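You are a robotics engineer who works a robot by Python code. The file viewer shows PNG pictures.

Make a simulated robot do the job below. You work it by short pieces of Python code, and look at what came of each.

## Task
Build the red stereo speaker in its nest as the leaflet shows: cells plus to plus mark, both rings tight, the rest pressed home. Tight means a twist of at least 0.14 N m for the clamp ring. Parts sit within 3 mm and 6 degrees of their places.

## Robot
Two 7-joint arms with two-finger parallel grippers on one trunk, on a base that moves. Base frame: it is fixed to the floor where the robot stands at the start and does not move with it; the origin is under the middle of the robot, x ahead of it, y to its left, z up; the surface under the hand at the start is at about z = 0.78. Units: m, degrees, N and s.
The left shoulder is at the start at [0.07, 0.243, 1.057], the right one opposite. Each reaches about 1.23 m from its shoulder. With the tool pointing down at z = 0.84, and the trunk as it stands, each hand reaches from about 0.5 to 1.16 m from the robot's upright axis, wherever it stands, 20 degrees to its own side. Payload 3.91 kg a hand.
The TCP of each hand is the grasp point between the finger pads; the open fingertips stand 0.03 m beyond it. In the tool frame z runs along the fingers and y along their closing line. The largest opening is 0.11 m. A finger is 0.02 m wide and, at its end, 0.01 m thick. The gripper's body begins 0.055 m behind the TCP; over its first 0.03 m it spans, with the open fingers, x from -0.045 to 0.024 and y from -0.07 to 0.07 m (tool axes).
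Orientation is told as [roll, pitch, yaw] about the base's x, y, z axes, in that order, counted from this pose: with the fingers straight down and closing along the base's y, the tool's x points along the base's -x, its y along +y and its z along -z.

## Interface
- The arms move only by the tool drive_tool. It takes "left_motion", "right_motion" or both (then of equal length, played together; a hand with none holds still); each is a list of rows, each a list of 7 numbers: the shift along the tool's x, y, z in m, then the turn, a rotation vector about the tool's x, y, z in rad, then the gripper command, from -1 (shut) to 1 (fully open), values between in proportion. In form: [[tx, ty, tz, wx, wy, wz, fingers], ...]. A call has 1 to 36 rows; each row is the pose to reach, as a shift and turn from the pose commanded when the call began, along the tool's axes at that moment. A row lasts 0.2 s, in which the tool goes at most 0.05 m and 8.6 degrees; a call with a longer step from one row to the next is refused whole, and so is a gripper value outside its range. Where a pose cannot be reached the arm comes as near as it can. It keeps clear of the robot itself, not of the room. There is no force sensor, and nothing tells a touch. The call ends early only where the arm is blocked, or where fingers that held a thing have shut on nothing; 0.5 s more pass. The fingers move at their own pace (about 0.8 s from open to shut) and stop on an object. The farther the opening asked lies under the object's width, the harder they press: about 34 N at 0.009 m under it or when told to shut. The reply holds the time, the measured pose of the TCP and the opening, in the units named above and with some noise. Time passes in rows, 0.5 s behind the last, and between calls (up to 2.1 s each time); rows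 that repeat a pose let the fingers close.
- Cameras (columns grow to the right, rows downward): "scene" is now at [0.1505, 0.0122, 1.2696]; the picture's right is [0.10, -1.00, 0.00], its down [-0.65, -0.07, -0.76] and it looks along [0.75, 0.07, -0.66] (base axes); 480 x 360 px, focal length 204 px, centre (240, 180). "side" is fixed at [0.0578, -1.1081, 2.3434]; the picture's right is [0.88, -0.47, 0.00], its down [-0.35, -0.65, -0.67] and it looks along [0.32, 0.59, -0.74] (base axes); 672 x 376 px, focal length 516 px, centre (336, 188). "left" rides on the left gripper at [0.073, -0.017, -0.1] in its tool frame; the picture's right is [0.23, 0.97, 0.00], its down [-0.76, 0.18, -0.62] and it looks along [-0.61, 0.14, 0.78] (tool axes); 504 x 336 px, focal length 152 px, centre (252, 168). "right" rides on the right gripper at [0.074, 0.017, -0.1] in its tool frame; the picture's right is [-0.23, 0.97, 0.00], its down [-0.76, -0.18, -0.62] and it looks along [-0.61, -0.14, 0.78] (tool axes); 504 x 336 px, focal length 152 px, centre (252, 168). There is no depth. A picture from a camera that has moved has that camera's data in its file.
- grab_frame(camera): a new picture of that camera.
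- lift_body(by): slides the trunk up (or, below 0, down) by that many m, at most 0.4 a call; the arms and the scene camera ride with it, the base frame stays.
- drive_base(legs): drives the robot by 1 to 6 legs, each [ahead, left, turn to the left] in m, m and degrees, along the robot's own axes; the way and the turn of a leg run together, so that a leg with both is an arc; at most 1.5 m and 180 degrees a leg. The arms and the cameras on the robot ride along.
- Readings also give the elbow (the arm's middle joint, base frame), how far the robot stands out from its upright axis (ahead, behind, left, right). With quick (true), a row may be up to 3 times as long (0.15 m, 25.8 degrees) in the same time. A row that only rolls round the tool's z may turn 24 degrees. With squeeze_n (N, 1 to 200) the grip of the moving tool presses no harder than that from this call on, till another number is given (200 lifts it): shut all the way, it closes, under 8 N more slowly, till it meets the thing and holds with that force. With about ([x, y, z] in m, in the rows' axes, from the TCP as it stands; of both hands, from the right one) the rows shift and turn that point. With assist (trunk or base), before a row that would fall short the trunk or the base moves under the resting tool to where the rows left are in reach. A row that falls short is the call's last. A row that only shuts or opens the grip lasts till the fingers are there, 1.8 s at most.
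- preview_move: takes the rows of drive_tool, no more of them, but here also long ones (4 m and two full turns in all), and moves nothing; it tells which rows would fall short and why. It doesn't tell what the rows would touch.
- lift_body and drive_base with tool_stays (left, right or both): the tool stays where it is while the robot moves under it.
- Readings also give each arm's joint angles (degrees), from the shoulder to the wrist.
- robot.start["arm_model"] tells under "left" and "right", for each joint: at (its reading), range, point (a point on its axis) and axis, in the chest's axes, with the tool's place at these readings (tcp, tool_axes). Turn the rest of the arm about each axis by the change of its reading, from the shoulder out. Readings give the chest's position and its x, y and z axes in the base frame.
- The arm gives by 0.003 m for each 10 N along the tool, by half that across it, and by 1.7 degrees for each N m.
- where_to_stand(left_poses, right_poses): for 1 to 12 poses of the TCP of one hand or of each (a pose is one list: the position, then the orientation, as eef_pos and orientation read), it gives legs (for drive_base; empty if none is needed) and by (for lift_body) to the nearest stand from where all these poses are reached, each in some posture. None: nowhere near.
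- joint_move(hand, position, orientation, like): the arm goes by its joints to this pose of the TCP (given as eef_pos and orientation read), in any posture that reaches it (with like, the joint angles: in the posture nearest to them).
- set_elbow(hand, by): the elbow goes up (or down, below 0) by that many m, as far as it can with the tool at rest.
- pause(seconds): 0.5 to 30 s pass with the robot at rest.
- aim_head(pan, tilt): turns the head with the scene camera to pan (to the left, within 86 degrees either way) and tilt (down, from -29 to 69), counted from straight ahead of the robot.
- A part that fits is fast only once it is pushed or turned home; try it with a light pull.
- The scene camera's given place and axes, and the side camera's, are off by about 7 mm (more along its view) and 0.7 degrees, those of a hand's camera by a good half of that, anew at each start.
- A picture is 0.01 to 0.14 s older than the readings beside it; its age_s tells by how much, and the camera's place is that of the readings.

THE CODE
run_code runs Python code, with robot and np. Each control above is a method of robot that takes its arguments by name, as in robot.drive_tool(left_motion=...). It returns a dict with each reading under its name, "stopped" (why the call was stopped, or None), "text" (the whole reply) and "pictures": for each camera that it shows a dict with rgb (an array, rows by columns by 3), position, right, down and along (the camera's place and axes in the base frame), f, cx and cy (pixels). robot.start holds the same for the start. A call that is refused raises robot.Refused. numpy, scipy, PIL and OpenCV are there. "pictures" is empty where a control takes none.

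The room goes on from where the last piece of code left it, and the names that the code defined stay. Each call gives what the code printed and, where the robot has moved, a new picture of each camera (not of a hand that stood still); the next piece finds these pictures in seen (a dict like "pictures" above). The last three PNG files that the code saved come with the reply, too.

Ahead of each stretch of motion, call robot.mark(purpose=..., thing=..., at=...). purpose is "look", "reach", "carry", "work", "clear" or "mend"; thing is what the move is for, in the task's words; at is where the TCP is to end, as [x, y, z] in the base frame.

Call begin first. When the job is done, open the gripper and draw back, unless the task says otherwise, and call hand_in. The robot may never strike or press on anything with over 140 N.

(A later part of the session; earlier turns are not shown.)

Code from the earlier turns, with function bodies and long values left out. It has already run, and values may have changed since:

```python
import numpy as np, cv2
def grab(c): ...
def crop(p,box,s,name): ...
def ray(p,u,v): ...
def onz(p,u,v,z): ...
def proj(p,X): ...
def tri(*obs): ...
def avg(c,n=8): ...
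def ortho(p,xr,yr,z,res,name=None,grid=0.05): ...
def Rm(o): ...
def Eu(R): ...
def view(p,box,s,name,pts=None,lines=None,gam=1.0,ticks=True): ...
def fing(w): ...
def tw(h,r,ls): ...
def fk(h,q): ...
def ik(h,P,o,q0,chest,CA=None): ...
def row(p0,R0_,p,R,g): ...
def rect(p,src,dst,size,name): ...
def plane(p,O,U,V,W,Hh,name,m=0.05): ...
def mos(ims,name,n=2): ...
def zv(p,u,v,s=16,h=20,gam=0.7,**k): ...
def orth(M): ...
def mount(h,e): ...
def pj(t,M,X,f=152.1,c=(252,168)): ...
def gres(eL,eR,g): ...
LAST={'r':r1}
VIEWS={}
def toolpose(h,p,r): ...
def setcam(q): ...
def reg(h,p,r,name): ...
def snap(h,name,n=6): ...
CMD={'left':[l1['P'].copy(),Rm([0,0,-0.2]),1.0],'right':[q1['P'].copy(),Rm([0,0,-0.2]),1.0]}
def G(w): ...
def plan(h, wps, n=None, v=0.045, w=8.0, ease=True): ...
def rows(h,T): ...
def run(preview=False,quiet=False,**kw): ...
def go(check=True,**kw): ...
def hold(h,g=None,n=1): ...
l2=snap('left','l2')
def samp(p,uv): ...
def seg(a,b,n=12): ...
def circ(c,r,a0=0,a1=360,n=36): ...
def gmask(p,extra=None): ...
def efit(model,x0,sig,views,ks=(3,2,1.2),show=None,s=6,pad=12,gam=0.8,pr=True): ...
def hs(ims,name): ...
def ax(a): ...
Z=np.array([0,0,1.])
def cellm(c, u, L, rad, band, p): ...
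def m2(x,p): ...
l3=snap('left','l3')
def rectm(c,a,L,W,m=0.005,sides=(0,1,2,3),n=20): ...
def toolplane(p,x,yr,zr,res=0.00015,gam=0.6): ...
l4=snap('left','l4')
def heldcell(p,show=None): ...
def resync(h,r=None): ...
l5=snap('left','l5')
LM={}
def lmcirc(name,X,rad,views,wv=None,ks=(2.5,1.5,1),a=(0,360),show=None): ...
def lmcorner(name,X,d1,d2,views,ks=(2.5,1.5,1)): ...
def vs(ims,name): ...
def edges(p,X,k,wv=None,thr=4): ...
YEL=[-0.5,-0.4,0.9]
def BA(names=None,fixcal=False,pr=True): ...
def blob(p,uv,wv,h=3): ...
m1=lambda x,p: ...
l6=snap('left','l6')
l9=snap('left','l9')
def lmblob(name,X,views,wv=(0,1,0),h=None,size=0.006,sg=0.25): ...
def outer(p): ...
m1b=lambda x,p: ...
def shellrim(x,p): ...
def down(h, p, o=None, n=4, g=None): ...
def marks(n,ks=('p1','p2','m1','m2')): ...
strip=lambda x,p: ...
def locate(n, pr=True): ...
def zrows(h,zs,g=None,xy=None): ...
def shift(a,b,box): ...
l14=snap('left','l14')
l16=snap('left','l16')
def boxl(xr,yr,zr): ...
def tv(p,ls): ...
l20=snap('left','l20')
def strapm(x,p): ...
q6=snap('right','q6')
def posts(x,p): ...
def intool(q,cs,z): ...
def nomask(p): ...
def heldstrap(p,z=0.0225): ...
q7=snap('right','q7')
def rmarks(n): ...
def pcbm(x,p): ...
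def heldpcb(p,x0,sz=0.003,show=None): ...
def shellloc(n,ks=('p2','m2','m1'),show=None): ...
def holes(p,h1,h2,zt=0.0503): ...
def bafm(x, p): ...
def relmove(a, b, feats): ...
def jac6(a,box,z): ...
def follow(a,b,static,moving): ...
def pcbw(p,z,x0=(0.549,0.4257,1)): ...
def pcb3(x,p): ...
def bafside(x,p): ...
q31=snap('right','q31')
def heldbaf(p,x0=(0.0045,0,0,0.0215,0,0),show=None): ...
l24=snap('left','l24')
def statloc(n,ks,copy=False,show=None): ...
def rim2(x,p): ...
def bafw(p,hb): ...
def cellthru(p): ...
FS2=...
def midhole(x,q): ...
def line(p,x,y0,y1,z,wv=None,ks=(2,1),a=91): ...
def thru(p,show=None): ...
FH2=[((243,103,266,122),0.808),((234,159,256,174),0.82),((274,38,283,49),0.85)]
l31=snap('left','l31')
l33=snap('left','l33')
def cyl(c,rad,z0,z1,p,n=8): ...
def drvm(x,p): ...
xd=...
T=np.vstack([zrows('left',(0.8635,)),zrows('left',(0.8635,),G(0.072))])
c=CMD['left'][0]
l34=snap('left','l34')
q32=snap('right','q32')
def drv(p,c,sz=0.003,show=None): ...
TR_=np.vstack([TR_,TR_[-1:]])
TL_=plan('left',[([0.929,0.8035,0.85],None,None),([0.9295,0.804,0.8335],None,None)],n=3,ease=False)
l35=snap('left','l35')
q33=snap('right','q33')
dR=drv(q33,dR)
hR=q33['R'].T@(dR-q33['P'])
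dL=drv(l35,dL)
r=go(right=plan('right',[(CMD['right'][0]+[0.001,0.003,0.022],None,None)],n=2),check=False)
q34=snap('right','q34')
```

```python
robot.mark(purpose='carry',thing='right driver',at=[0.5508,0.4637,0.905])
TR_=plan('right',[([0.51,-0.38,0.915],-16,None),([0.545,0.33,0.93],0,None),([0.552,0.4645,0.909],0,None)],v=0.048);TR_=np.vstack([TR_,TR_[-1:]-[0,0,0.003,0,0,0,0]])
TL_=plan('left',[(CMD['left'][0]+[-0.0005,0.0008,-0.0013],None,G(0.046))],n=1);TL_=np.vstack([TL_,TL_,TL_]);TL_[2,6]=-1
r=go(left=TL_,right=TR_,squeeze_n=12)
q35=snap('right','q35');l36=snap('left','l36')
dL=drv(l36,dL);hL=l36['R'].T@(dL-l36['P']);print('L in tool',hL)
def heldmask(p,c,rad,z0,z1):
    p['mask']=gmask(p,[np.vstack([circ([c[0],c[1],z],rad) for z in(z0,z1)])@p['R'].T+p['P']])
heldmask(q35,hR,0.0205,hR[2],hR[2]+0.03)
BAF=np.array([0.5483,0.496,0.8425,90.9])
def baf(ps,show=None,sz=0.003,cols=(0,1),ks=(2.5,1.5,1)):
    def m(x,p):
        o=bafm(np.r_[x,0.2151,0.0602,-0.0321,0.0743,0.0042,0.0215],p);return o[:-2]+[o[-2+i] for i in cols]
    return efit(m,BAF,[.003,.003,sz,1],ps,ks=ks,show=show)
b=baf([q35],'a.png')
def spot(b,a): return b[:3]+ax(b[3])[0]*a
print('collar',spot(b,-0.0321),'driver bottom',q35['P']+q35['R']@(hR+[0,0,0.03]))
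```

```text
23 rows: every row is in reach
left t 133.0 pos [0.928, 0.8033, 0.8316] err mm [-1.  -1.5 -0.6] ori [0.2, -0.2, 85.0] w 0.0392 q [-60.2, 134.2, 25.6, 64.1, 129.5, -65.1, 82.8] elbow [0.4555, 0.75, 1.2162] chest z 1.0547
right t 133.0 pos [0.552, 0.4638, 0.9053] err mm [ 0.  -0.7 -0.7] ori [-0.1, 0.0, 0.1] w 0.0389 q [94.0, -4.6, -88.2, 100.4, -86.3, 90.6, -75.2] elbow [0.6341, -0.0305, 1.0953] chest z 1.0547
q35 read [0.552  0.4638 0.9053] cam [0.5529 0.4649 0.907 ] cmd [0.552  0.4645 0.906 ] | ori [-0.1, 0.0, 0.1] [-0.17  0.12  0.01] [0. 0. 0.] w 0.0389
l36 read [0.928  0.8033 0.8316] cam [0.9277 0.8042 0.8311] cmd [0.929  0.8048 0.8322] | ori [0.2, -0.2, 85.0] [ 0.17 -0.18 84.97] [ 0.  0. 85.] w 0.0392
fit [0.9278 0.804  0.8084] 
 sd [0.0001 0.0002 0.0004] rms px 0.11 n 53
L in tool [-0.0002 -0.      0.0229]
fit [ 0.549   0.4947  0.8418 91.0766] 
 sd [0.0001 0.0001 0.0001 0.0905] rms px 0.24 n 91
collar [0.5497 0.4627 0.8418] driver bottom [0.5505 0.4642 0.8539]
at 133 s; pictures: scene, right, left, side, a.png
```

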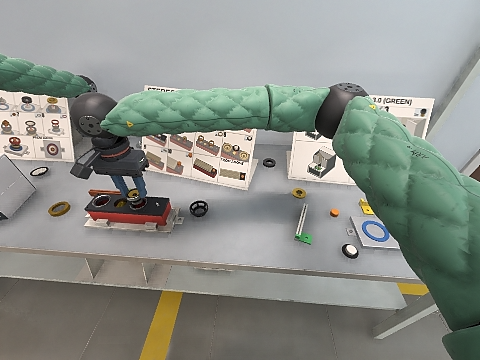

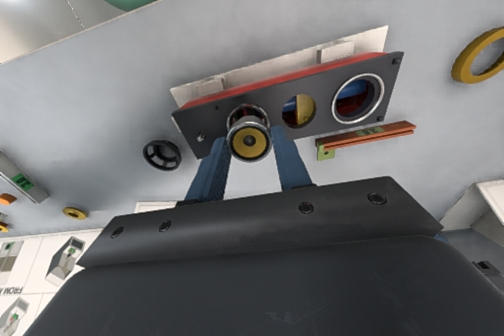

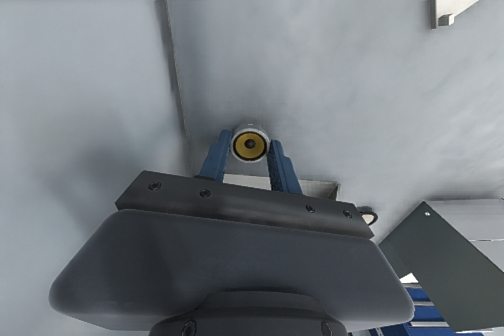

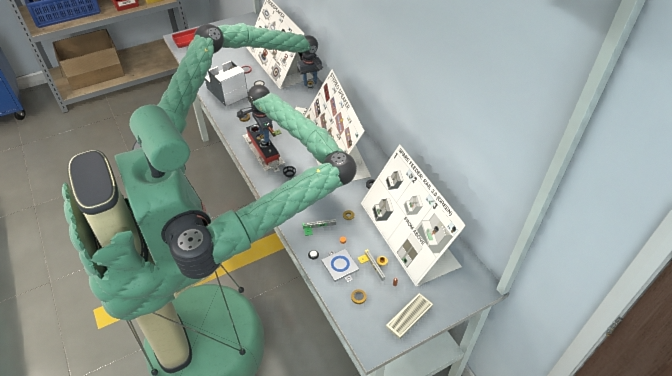

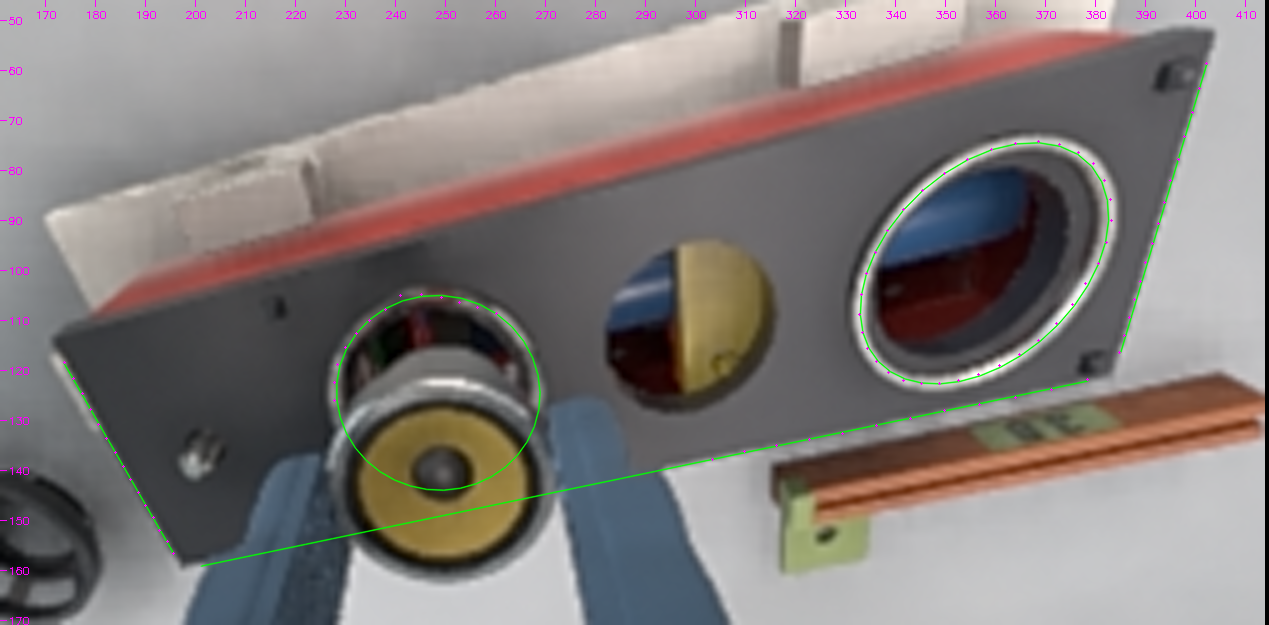

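```python
robot.mark(purpose='carry',thing='right driver',at=[0.5515,0.4627,0.878])
c=CMD['right'][0][:2]+[-0.0002,-0.0013]
r=go(right=zrows('right',(0.903,0.897,0.890,0.885,0.882),xy=c),check=False)
q36=snap('right','q36');heldmask(q36,hR,0.0205,hR[2],hR[2]+0.02)
b=baf([q36],'a.png');hR2=q36['R'].T@(drv(q36,q36['P']+q36['R']@hR)-q36['P'])
print('collar',spot(b,-0.0321),'flange bottom',q36['P']+q36['R']@(hR2+[0,0,0.01]),hR2)
```

```text
right t 134.3 pos [0.5507, 0.4617, 0.8818] err mm [-1.1 -1.5 -0.2] ori [-0.1, 0.0, 0.1] w 0.0389 q [92.7, -4.4, -89.8, 101.0, -87.8, 89.4, -74.8] elbow [0.6367, -0.0339, 1.081] chest z 1.0547
q36 read [0.5507 0.4617 0.8818] cam [0.5501 0.462  0.8827] cmd [0.5518 0.4632 0.882 ] | ori [-0.1, 0.0, 0.1] [-0.05  0.15  0.17] [0. 0. 0.] w 0.0389
fit [ 0.5489  0.4953  0.8426 90.9199] 
 sd [0.0002 0.0001 0.0001 0.1356] rms px 0.26 n 78
numpy/_core/fromnumeric.py:3860: RuntimeWarning: Mean of empty slice.
  return _methods._mean(a, axis=axis, dtype=dtype,
numpy/_core/_methods.py:144: RuntimeWarning: invalid value encountered in scalar divide
  ret = ret.dtype.type(ret / rcount)
fit [0.5485 0.4618 0.86  ] 
 sd [0.005 0.005 0.003] rms px nan n 0
collar [0.5495 0.4632 0.8426] flange bottom [0.5485 0.4618 0.85  ] [ 0.0019 -0.0001  0.0223]
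at 134 s; pictures: scene, right, side, a.png
```

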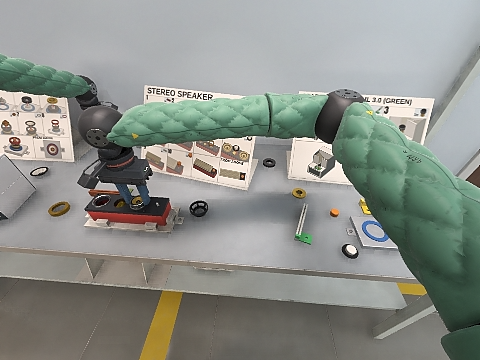

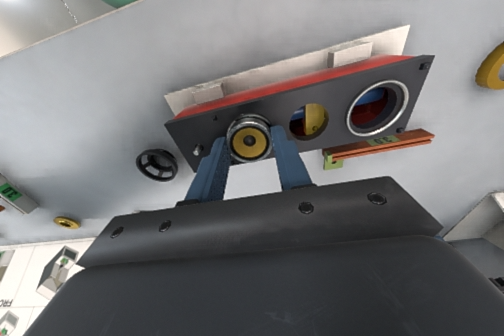

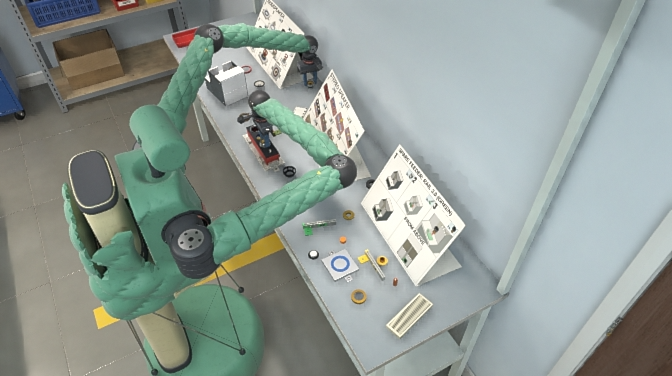

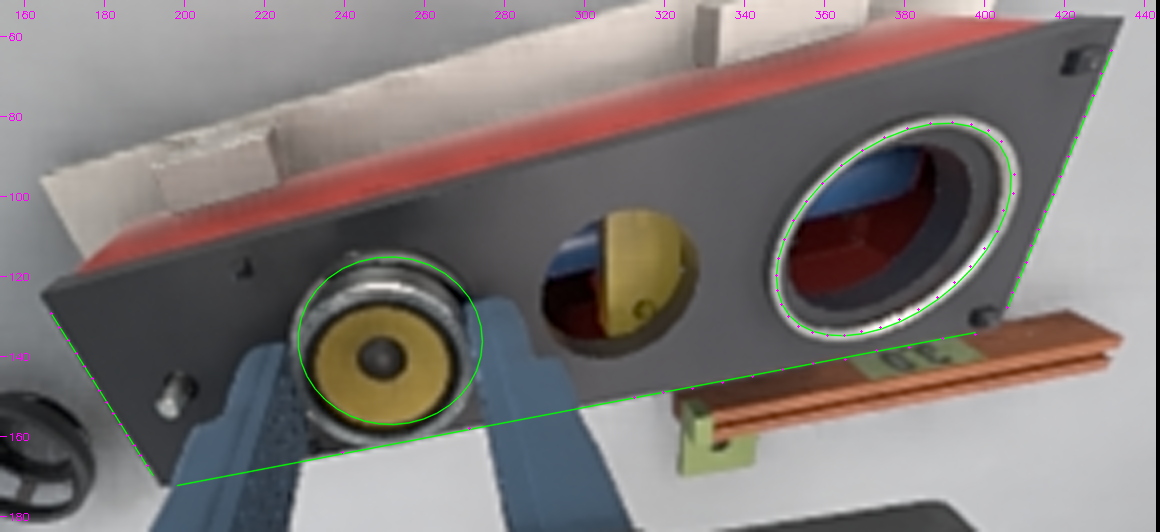

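```python
robot.mark(purpose='carry',thing='right driver',at=[0.5514,0.4633,0.878])
c=CMD['right'][0][:2]+[0.0007,0.0011]
r=go(right=zrows('right',(0.881,0.879,0.877,0.876),xy=c),check=False)
q37=snap('right','q37');hR2=q37['R'].T@(drv(q37,q37['P']+q37['R']@hR)-q37['P']);heldmask(q37,hR,0.0205,hR[2],hR[2]+0.01)
b=baf([q37],cols=(1,))
print('collar',spot(b,-0.0321),'flange bottom',q37['P']+q37['R']@(hR2+[0,0,0.01]),hR2)
view(q37,(205,100,300,180),12,'a.png',gam=0.6)
```

```text
right t 135.3 pos [0.5513, 0.4624, 0.878] err mm [-1.2 -1.9  2. ] ori [0.0, -0.1, 0.0] w 0.0389 q [92.5, -4.5, -90.0, 100.9, -88.2, 89.2, -74.9] elbow [0.6339, -0.0345, 1.0798] chest z 1.0549
q37 read [0.5513 0.4624 0.878 ] cam [0.5519 0.4617 0.8801] cmd [0.5525 0.4643 0.876 ] | ori [0.0, -0.1, 0.0] [-0.05 -0.01  0.04] [0. 0. 0.] w 0.0389
fit [0.5499 0.462  0.8567] 
 sd [0.0002 0.0001 0.0003] rms px 0.11 n 50
fit [ 0.549   0.4943  0.8424 90.8378] 
 sd [0.0002 0.0001 0.0001 0.1335] rms px 0.25 n 77
collar [0.5495 0.4622 0.8424] flange bottom [0.5499 0.462  0.8467] [ 0.0018 -0.      0.0223]
at 135 s; pictures: scene, right, side, a.png
```

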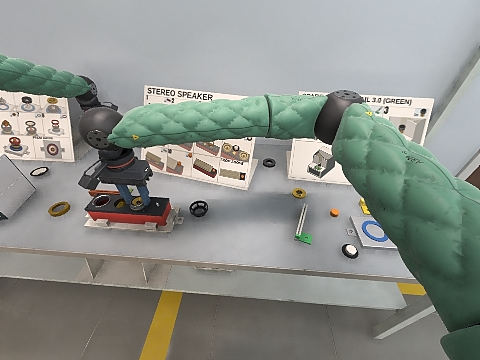

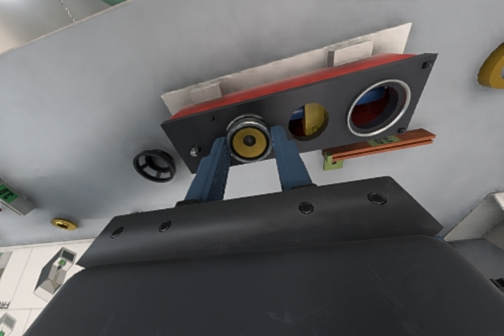

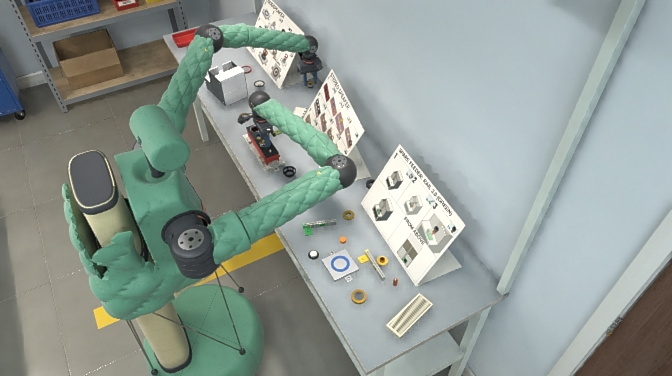

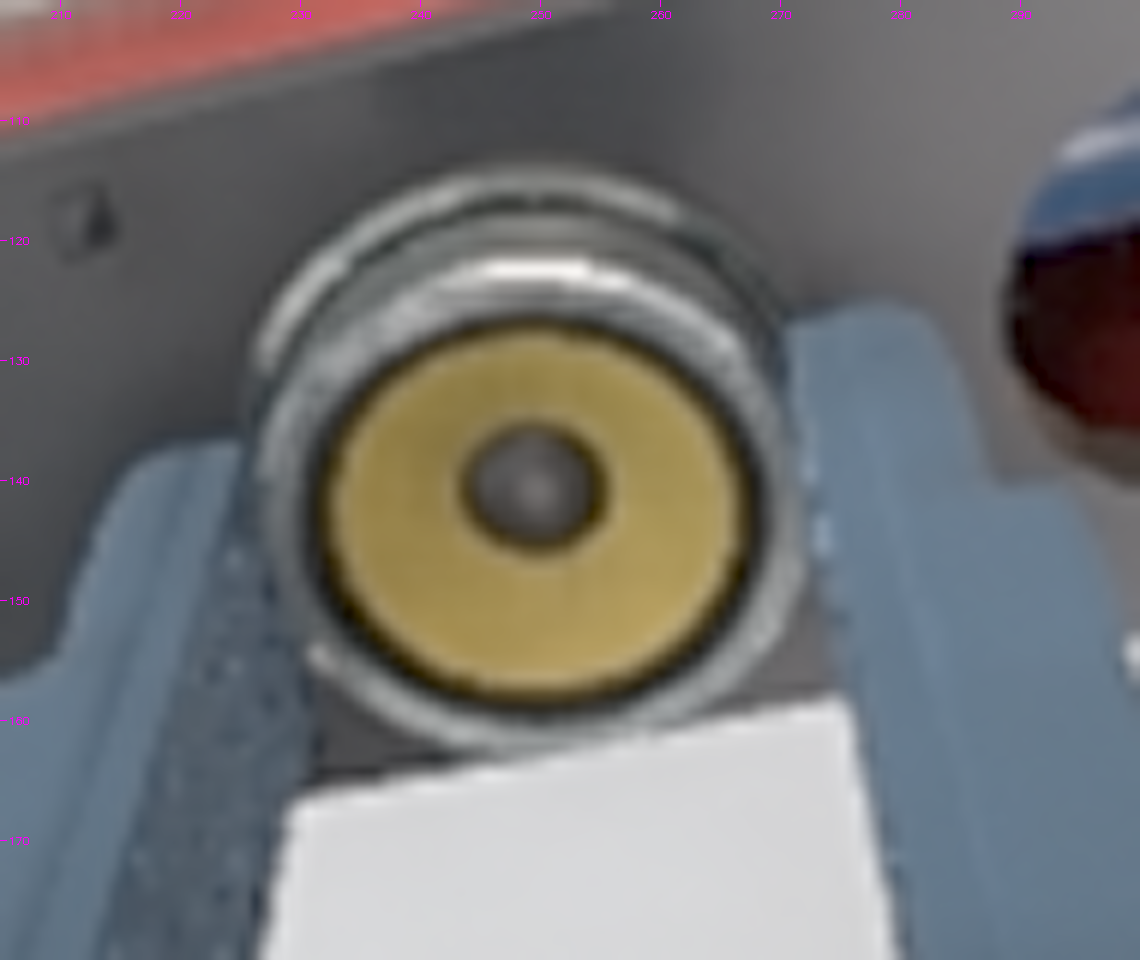

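```python
robot.mark(purpose='carry',thing='right driver',at=[0.5514,0.4633,0.879])
r=go(right=zrows('right',(0.8785,0.8785),G(0.044)),check=False)
q38=snap('right','q38');d8=drv(q38,[0.5495,0.4625,0.8527]);heldmask(q38,hR,0.0205,hR[2],hR[2]+0.01)
b=baf([q38],cols=(1,))
print('collar',spot(b,-0.0321),'driver top',d8,d8[2]-b[2])
view(q38,(205,100,300,180),12,'a.png',gam=0.6)
```

```text
right t 135.8 pos [0.551, 0.4636, 0.8788] err mm [-1.5 -0.7  0.3] ori [0.0, -0.1, 0.1] w 0.0439 q [92.6, -4.6, -90.0, 100.8, -88.2, 89.3, -74.9] elbow [0.6356, -0.0327, 1.0794] chest z 1.0547
q38 read [0.551  0.4636 0.8788] cam [0.5508 0.4628 0.8798] cmd [0.5525 0.4643 0.8785] | ori [0.0, -0.1, 0.1] [-0.11 -0.07  0.14] [0. 0. 0.] w 0.0439
fit [0.5493 0.4626 0.8537] 
 sd [0.0002 0.0001 0.0003] rms px 0.09 n 60
fit [ 0.5486  0.4949  0.8428 90.8766] 
 sd [0.0002 0.0001 0.0001 0.1163] rms px 0.25 n 74
collar [0.549  0.4628 0.8428] driver top [0.5493 0.4626 0.8537] 0.010880048720964486
at 136 s; pictures: scene, right, side, a.png
```

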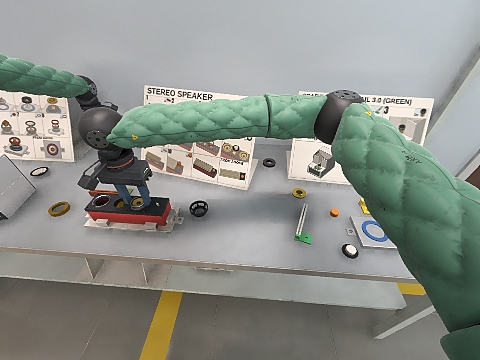

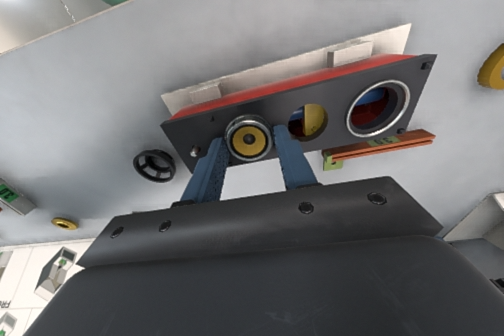

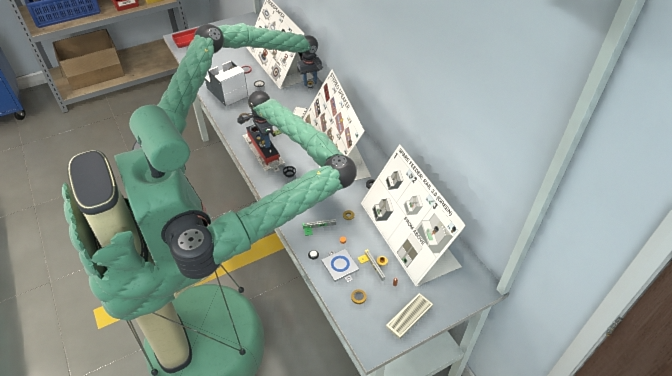

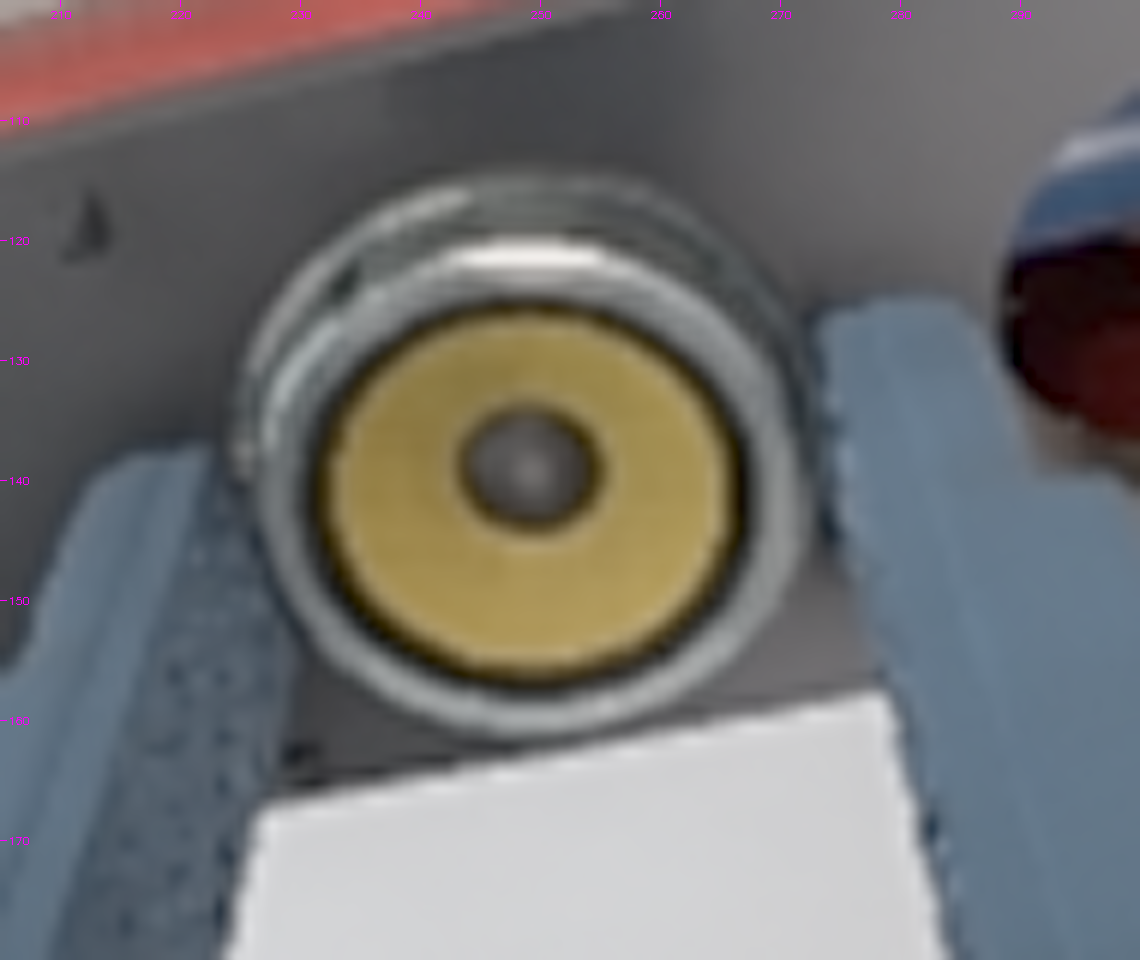

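```python
robot.mark(purpose='work',thing='right driver',at=[0.5493,0.4628,0.8835])
c=CMD['right'][0][:2]+[-0.0012,-0.0003]
T=np.vstack([zrows('right',(0.887,0.888),xy=c),zrows('right',(0.888,),G(0.033),xy=c),zrows('right',(0.885,0.881,0.877,0.8745),G(0.033),xy=c)])
r=go(right=T,check=False)
q39=snap('right','q39');d9=drv(q39,[0.5495,0.4625,0.8535]);heldmask(q39,[0,0],0.0205,0.03,0.04)
b=baf([q39],cols=(1,))
print('collar',spot(b,-0.0321),'driver top',d9,d9[2]-b[2])
def ringm(x,p):
    c=x[:3];_,a=cyl(c,x[3],0,1,p)
    return [(circ(c,x[3],a+95,a+265),YEL),(circ(c,x[4],a-70,a+70,20),-np.array(YEL)),(circ(c-Z*x[5],x[3],a-55,a+55,20),YEL),(circ(c,x[4],a+120,a+240,20),[.5,.5,0]),(circ(c,x[3],a-55,a+55,20),[-.5,-.5,0])]
xr=efit(ringm,[*onz(q32,395.5,114.5,0.79),0.0265,0.017,0.01],[.004,.004,.004,.001,.001,.003],[q31,q32,q33,q34],ks=(3,2,1),show='a.png')
xl=efit(ringm,[0.5538,0.7369,0.79,0.0265,0.017,0.01],[.004,.004,.004,.001,.001,.003],[l5,l6,q6,q7],ks=(3,2,1),show='b.png')
```

```text
right t 138.3 pos [0.5506, 0.462, 0.884] err mm [-0.7 -2.   9.5] ori [0.2, 0.2, 0.0] w 0.0322 q [92.7, -4.4, -89.6, 100.9, -87.8, 89.3, -75.0] elbow [0.6368, -0.0366, 1.0807] chest z 1.0556
q39 read [0.5506 0.462  0.884 ] cam [0.549  0.4622 0.8855] cmd [0.5513 0.464  0.8745] | ori [0.2, 0.2, 0.0] [0.24 0.18 0.2 ] [0. 0. 0.] w 0.0322
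fit [0.549  0.4624 0.8531] 
 sd [0.0002 0.0001 0.0004] rms px 0.07 n 36
fit [ 0.5479  0.4954  0.8429 90.9372] 
 sd [0.0002 0.0001 0.0001 0.143 ] rms px 0.26 n 79
collar [0.5484 0.4633 0.8429] driver top [0.549  0.4624 0.8531] 0.010227725871121529
fit [ 0.5529 -0.3385  0.7913  0.0258  0.017   0.0081] 
 sd [0.0002 0.0002 0.0003 0.0001 0.0001 0.0001] rms px 0.31 n 347
fit [0.5535 0.7374 0.7895 0.026  0.0176 0.01  ] 
 sd [0.     0.0001 0.0001 0.     0.     0.0001] rms px 0.28 n 427
at 138 s; pictures: scene, right, side, a.png, b.png
```

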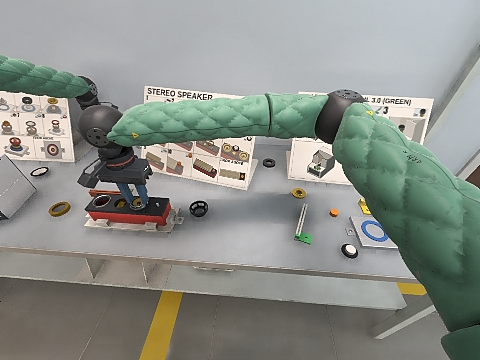

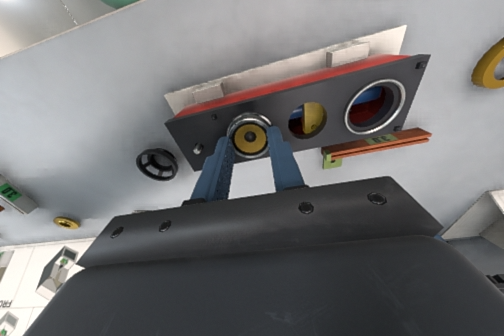

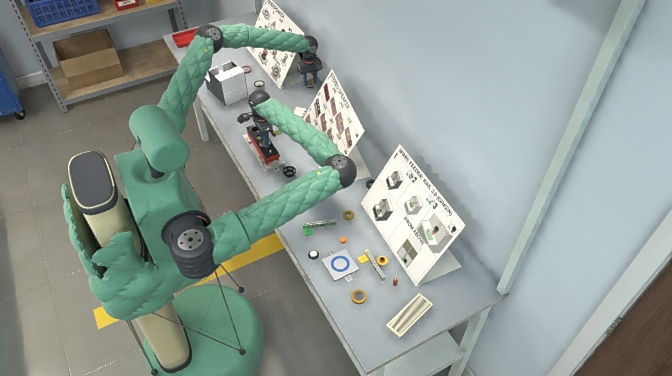

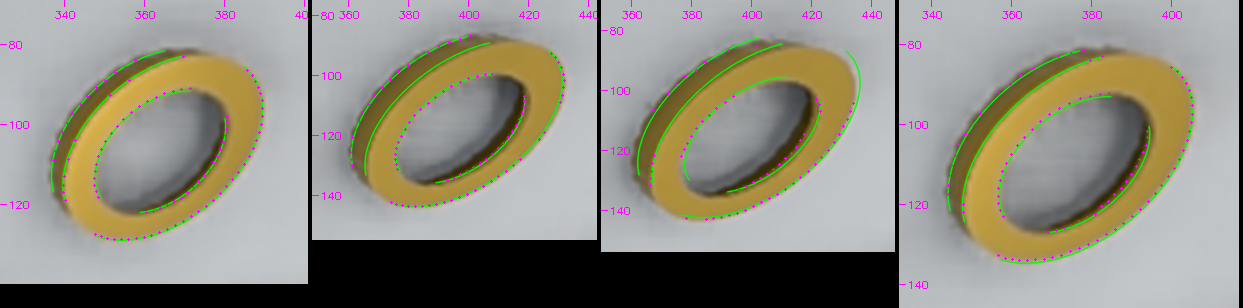

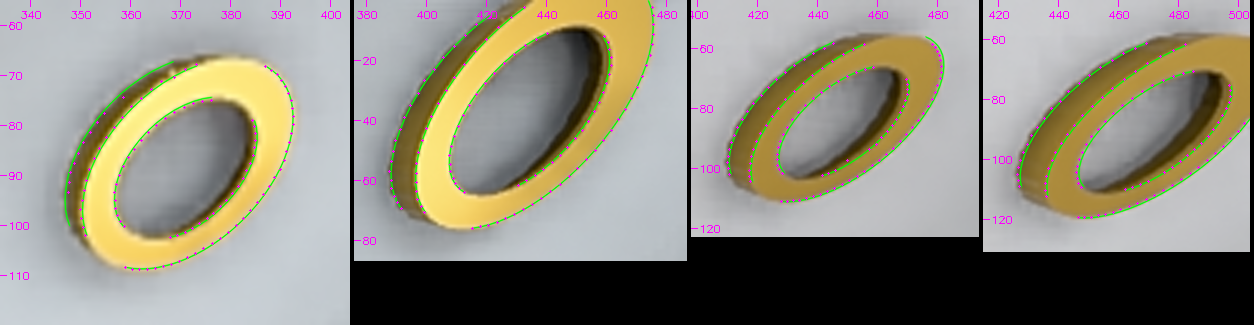

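```python
S=avg('scene');D=avg('side')
view(S,(0,0,480,360),2,'a.png');view(D,(0,0,672,376),2,'b.png')
print(LAST['r']['text'])
```

```text
time_s: 138.3
left_eef_pos: [0.9277, 0.8032, 0.8316]
left_orientation: [0.1, -0.3, 85.0]
left_width: 0.0392
left_joint angles: [-60.4, 134.2, 25.7, 63.9, 129.6, -65.0, 82.7]
left_elbow: [0.458, 0.7487, 1.2205]
right_eef_pos: [0.5506, 0.462, 0.884]
right_orientation: [0.2, 0.2, 0.0]
right_width: 0.0322
right_joint angles: [92.7, -4.4, -89.6, 100.9, -87.8, 89.3, -75.0]
right_elbow: [0.6368, -0.0366, 1.0807]
right joints allow a turn about the tool's z of: [250.0, -90.0]
trunk travel left (down, up): [-0.503, 0.437]
robot x, y, heading: [0.0299, 0.1318, -0.1]
stands out: [0.953, 0.27, 0.739, 0.311]
chest position: [0.0388, 0.1353, 1.0556]
chest axes: [[1.0, -0.0039, -0.0088], [0.0038, 1.0, -0.0044], [0.0088, 0.0044, 1.0]]
head pan, tilt: [5.6, 40.5]
at 138 s; pictures: a.png, b.png
```

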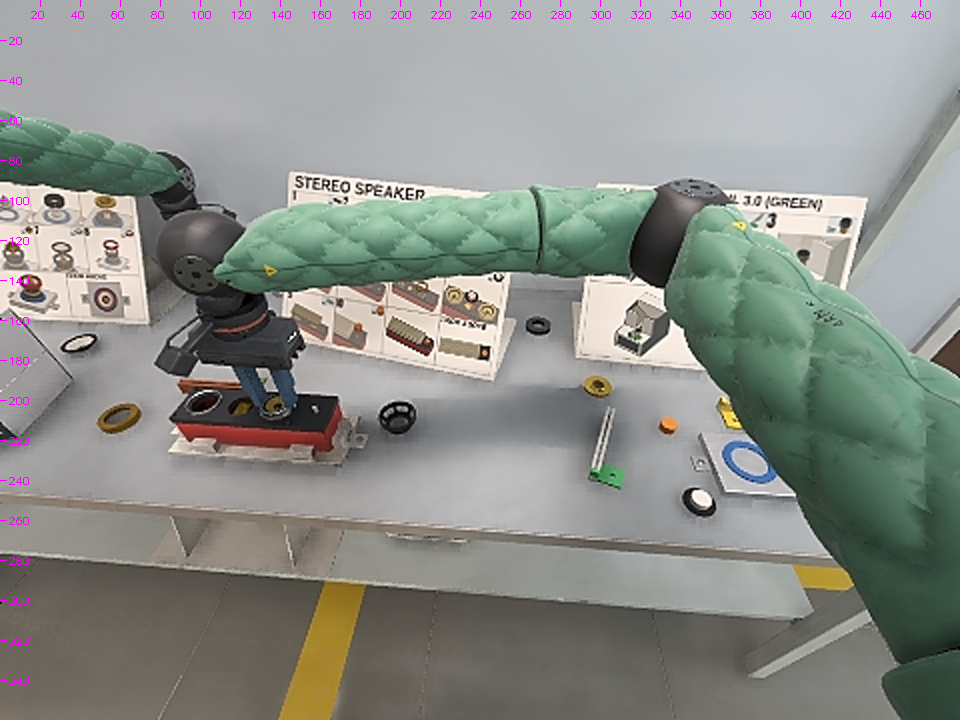

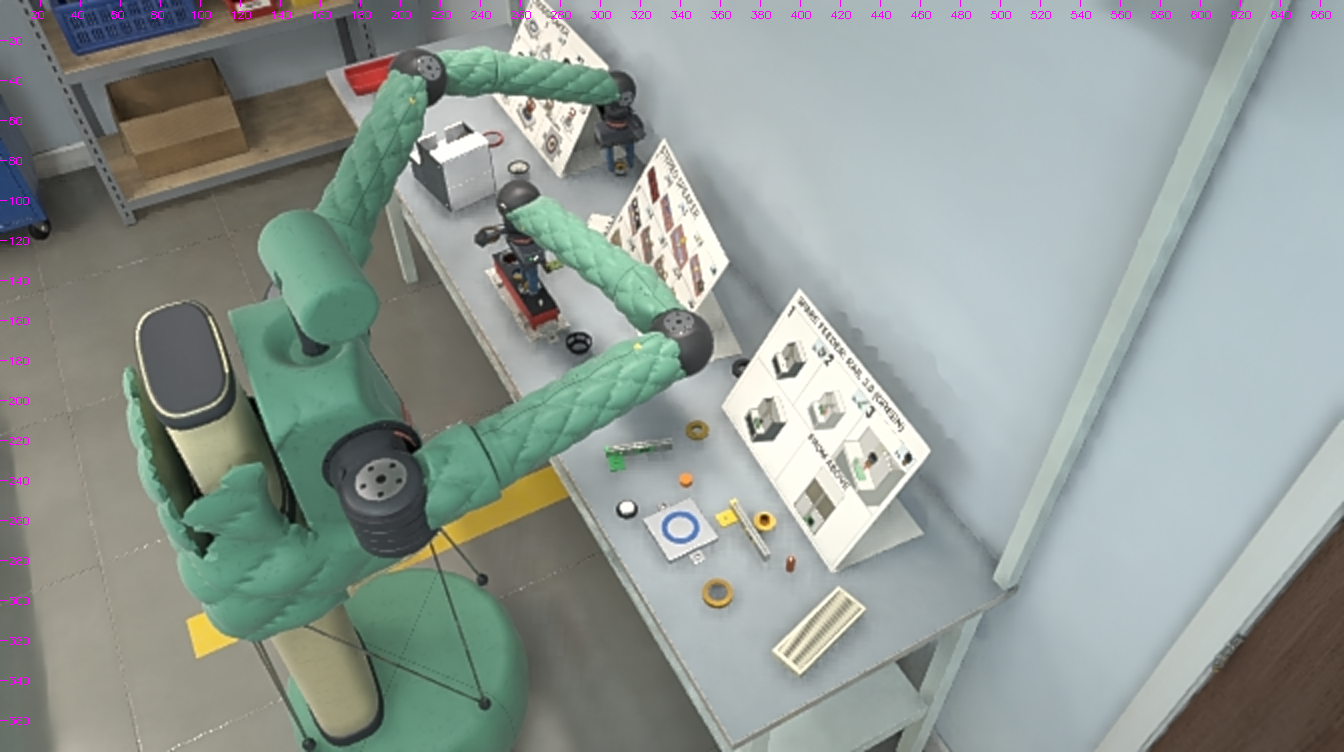

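```python
cL=spot(BAF,0.0743);print(cL,hL)
robot.mark(purpose='carry',thing='second driver (right hand reaches for a clamp ring)',at=[0.548,0.570,0.905])
TL=plan('left',[([0.926,0.803,0.862],None,None),([0.86,0.78,0.915],None,None),([0.70,0.725,0.935],None,None),([0.57,0.60,0.93],90,None),([0.548,0.570,0.905],90,None)],n=22)
TR=plan('right',[([0.551,0.462,0.91],None,None),([0.548,0.38,0.945],None,None),([0.545,-0.22,0.92],-10,G(0.07)),([0.553,-0.338,0.86],-12,G(0.07))],n=22)
print(np.round(TL[:4],4),np.round(TR[:4],4))
r=go(left=TL,right=TR)
l=snap('left','l37');q=snap('right','q40')
```

```text
[0.5471 0.5703 0.8425] [-0.0002 -0.      0.0229]
[[ 0.9284  0.8044  0.8448  0.      0.     85.     -1.    ]
 [ 0.9234  0.8019  0.8694  0.      0.     85.     -1.    ]
 [ 0.908   0.7963  0.8885  0.      0.     85.     -1.    ]
 [ 0.8883  0.7896  0.9027  0.      0.     85.     -1.    ]] [[ 0.5512  0.4634  0.8955  0.      0.      0.     -0.4   ]
 [ 0.55    0.4428  0.9286  0.      0.      0.     -0.4   ]
 [ 0.5485  0.4032  0.9423  0.      0.      0.     -0.4   ]
 [ 0.5478  0.3612  0.945   0.      0.     -0.0217 -0.3979]]
22 rows: every row is in reach
left t 143.8 pos [0.5442, 0.5674, 0.9051] err mm [-3.8 -2.6  0.1] ori [0.0, -0.1, 90.3] w 0.0392 q [-9.4, 121.9, -1.4, 133.4, 106.7, -60.3, 131.7] elbow [0.1876, 0.8324, 1.3314] chest z 1.0578
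right t 143.8 pos [0.5518, -0.338, 0.8606] err mm [-1.2  0.   0.6] ori [-0.1, 0.2, -11.9] w 0.0699 q [83.2, 87.6, -83.5, 130.9, -90.6, 89.9, -125.0] elbow [0.1609, -0.6493, 1.0576] chest z 1.0578
l37 read [0.5442 0.5674 0.9051] cam [0.5445 0.5687 0.9048] cmd [0.548 0.57  0.905] | ori [0.0, -0.1, 90.3] [ 0.13  0.02 90.12] [ 0.  0. 90.] w 0.0392
q40 read [ 0.5518 -0.338   0.8606] cam [ 0.5517 -0.3384  0.8622] cmd [ 0.553 -0.338  0.86 ] | ori [-0.1, 0.2, -11.9] [ -0.08   0.16 -11.87] [  0.   0. -12.] w 0.0699
at 144 s; pictures: scene, right, left, side
```

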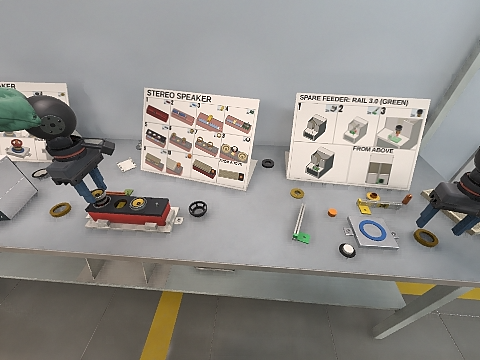

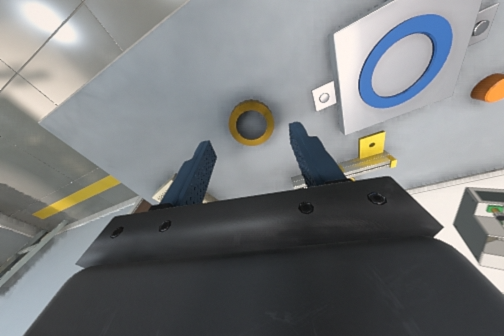

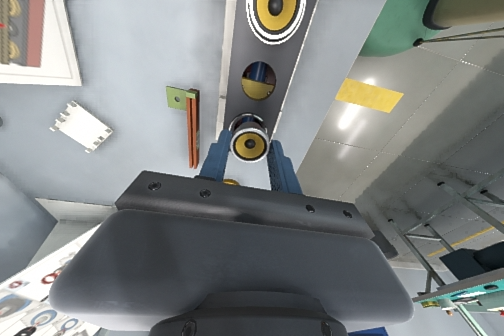

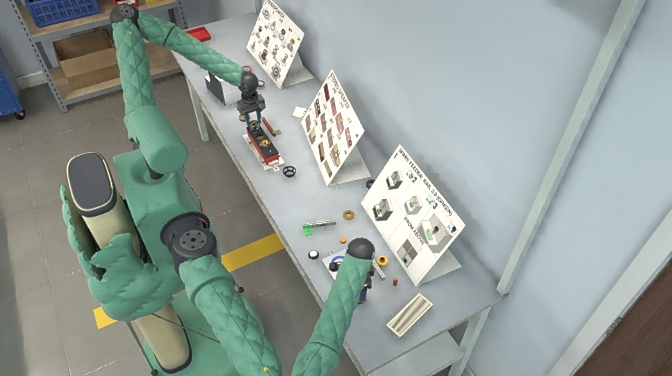

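```python
c=drv(l,l['P']+l['R']@hL,show='a.png');print('held in tool',(c-l['P'])@l['R'])
heldmask(l,hL,0.0205,0.022,0.034)
b=baf([l],show='b.png',cols=(1,));print('collar',spot(b,0.0743),'driver-collar',(c-spot(b,0.0743))*1000)
rg=efit(ringm,[0.553,-0.338,0.7895,0.026,0.0176,0.01],[.01,.01,.003,.0001,.0001,.0001],[q],ks=(6,3,2,1.2),show='c.png')
```

```text
fit [0.5444 0.5683 0.8819] 
 sd [0.0001 0.0002 0.0004] rms px 0.10 n 51
held in tool [-0.0003 -0.      0.023 ]
fit [ 0.5475  0.4958  0.8421 90.8075] 
 sd [0.0001 0.0002 0.0004 0.106 ] rms px 0.15 n 42
collar [0.5464 0.5701 0.8421] driver-collar [-2.0864 -1.7345 39.811 ]
fit [ 0.5553 -0.339   0.7872  0.0259  0.0178  0.01  ] 
 sd [0.0002 0.0001 0.0006 0.0001 0.0001 0.0001] rms px 0.29 n 112
at 144 s; pictures: a.png, b.png, c.png
```

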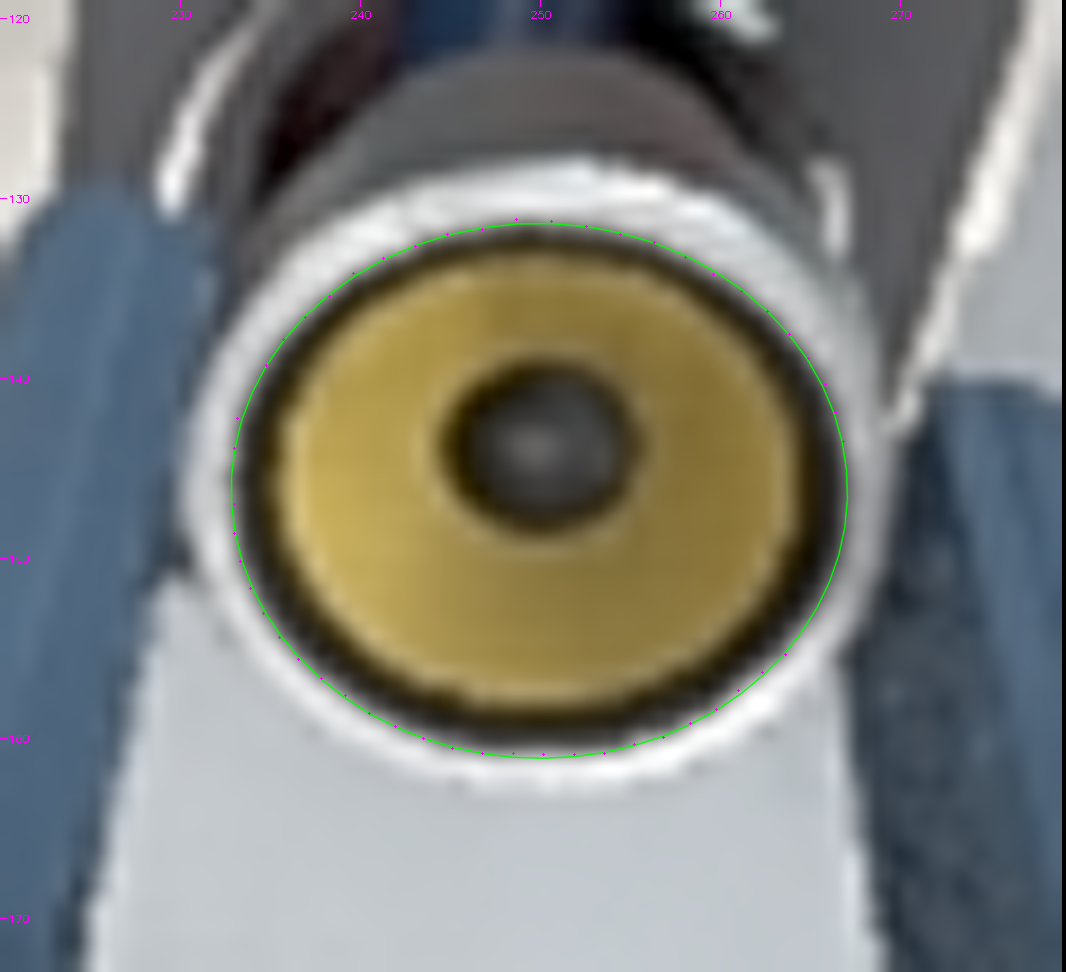

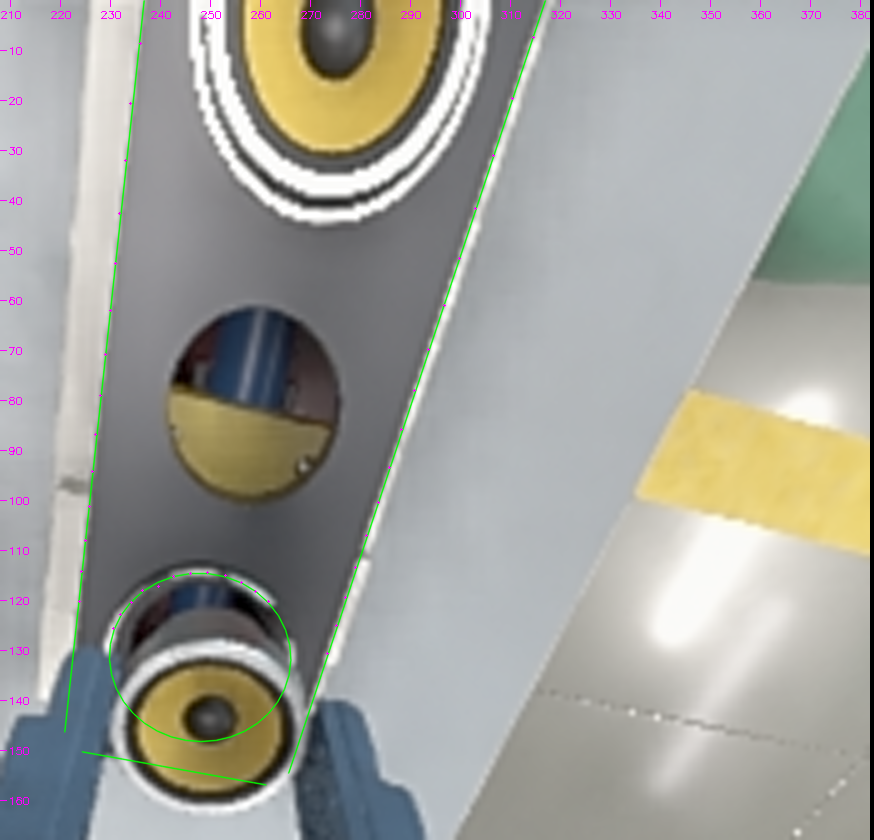

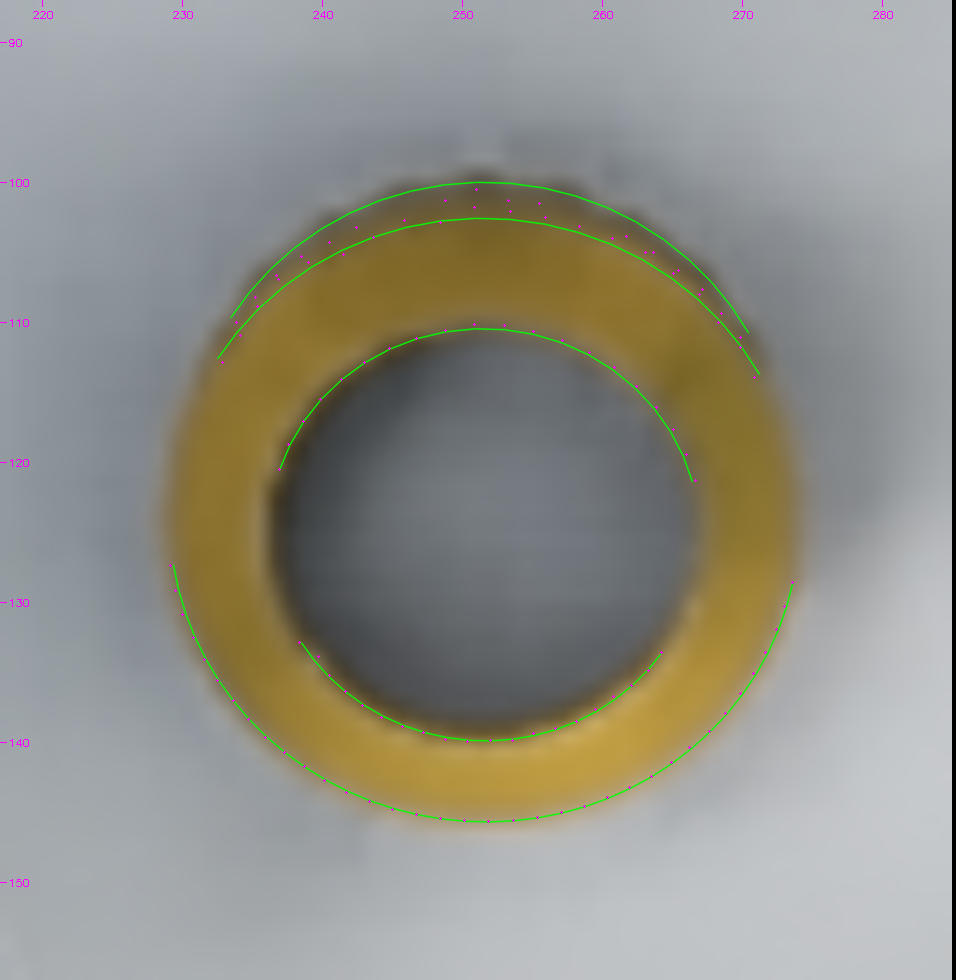

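```python
robot.mark(purpose='carry',thing='second driver',at=[0.5497,0.5712,0.879])
r=go(left=down('left',[0.5497,0.5711,0.882],n=5),right=down('right',[0.5562,-0.3388,0.817],n=5))
l=snap('left','l38');q=snap('right','q41')
c=drv(l,l['P']+l['R']@hL);print('held in tool',(c-l['P'])@l['R'])
heldmask(l,hL,0.0200,0.022,0.030)
b=baf([l],show='b.png',cols=(1,));print('collar',spot(b,0.0743),'driver-collar',(c-spot(b,0.0743))*1000)
rg=efit(ringm,rg,[.01,.01,.003,.0001,.0001,.0001],[q],ks=(6,3,2,1.2))
rg=efit(ringm,rg,[.01,.01,.003,.001,.001,.002],[VIEWS['q40'],q],ks=(3,2,1.2),show='c.png')
```

```text
5 rows: every row is in reach
left t 145.2 pos [0.5489, 0.5706, 0.882] err mm [-0.8 -0.5  0. ] ori [0.1, -0.1, 90.3] w 0.0392 q [-12.5, 122.0, -1.5, 133.0, 104.6, -58.0, 132.5] elbow [0.201, 0.8305, 1.3295] chest z 1.0579
right t 145.2 pos [0.5534, -0.3399, 0.8194] err mm [-2.8 -1.1  2.4] ori [-0.1, 0.2, -11.9] w 0.0699 q [79.9, 87.3, -85.6, 130.2, -94.2, 85.9, -125.2] elbow [0.1582, -0.6514, 1.0498] chest z 1.0579
l38 read [0.5489 0.5706 0.882 ] cam [0.5474 0.5704 0.8821] cmd [0.5497 0.5711 0.882 ] | ori [0.1, -0.1, 90.3] [ 0.05  0.1  90.11] [ 0.  0. 90.] w 0.0392
q41 read [ 0.5534 -0.3399  0.8194] cam [ 0.5545 -0.3395  0.8202] cmd [ 0.5562 -0.3388  0.817 ] | ori [-0.1, 0.2, -11.9] [ -0.02   0.12 -11.92] [  0.   0. -12.] w 0.0699
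fit [0.5481 0.5708 0.8591] 
 sd [0.0001 0.0002 0.0004] rms px 0.09 n 51
held in tool [-0.0003 -0.      0.023 ]
fit [ 0.5474  0.496   0.8426 90.7536] 
 sd [0.0001 0.0002 0.0003 0.1161] rms px 0.12 n 39
collar [0.5465 0.5703 0.8426] driver-collar [ 1.6859  0.5061 16.437 ]
fit [ 0.5552 -0.3381  0.7894  0.0259  0.0177  0.0099] 
 sd [0.0002 0.0001 0.0004 0.0001 0.0001 0.0001] rms px 0.19 n 107
fit [ 0.5529 -0.3373  0.7938  0.025   0.0171  0.0084] 
 sd [0.0003 0.0001 0.0006 0.0001 0.0001 0.0004] rms px 0.29 n 221
at 145 s; pictures: scene, right, left, side, b.png, c.png
```

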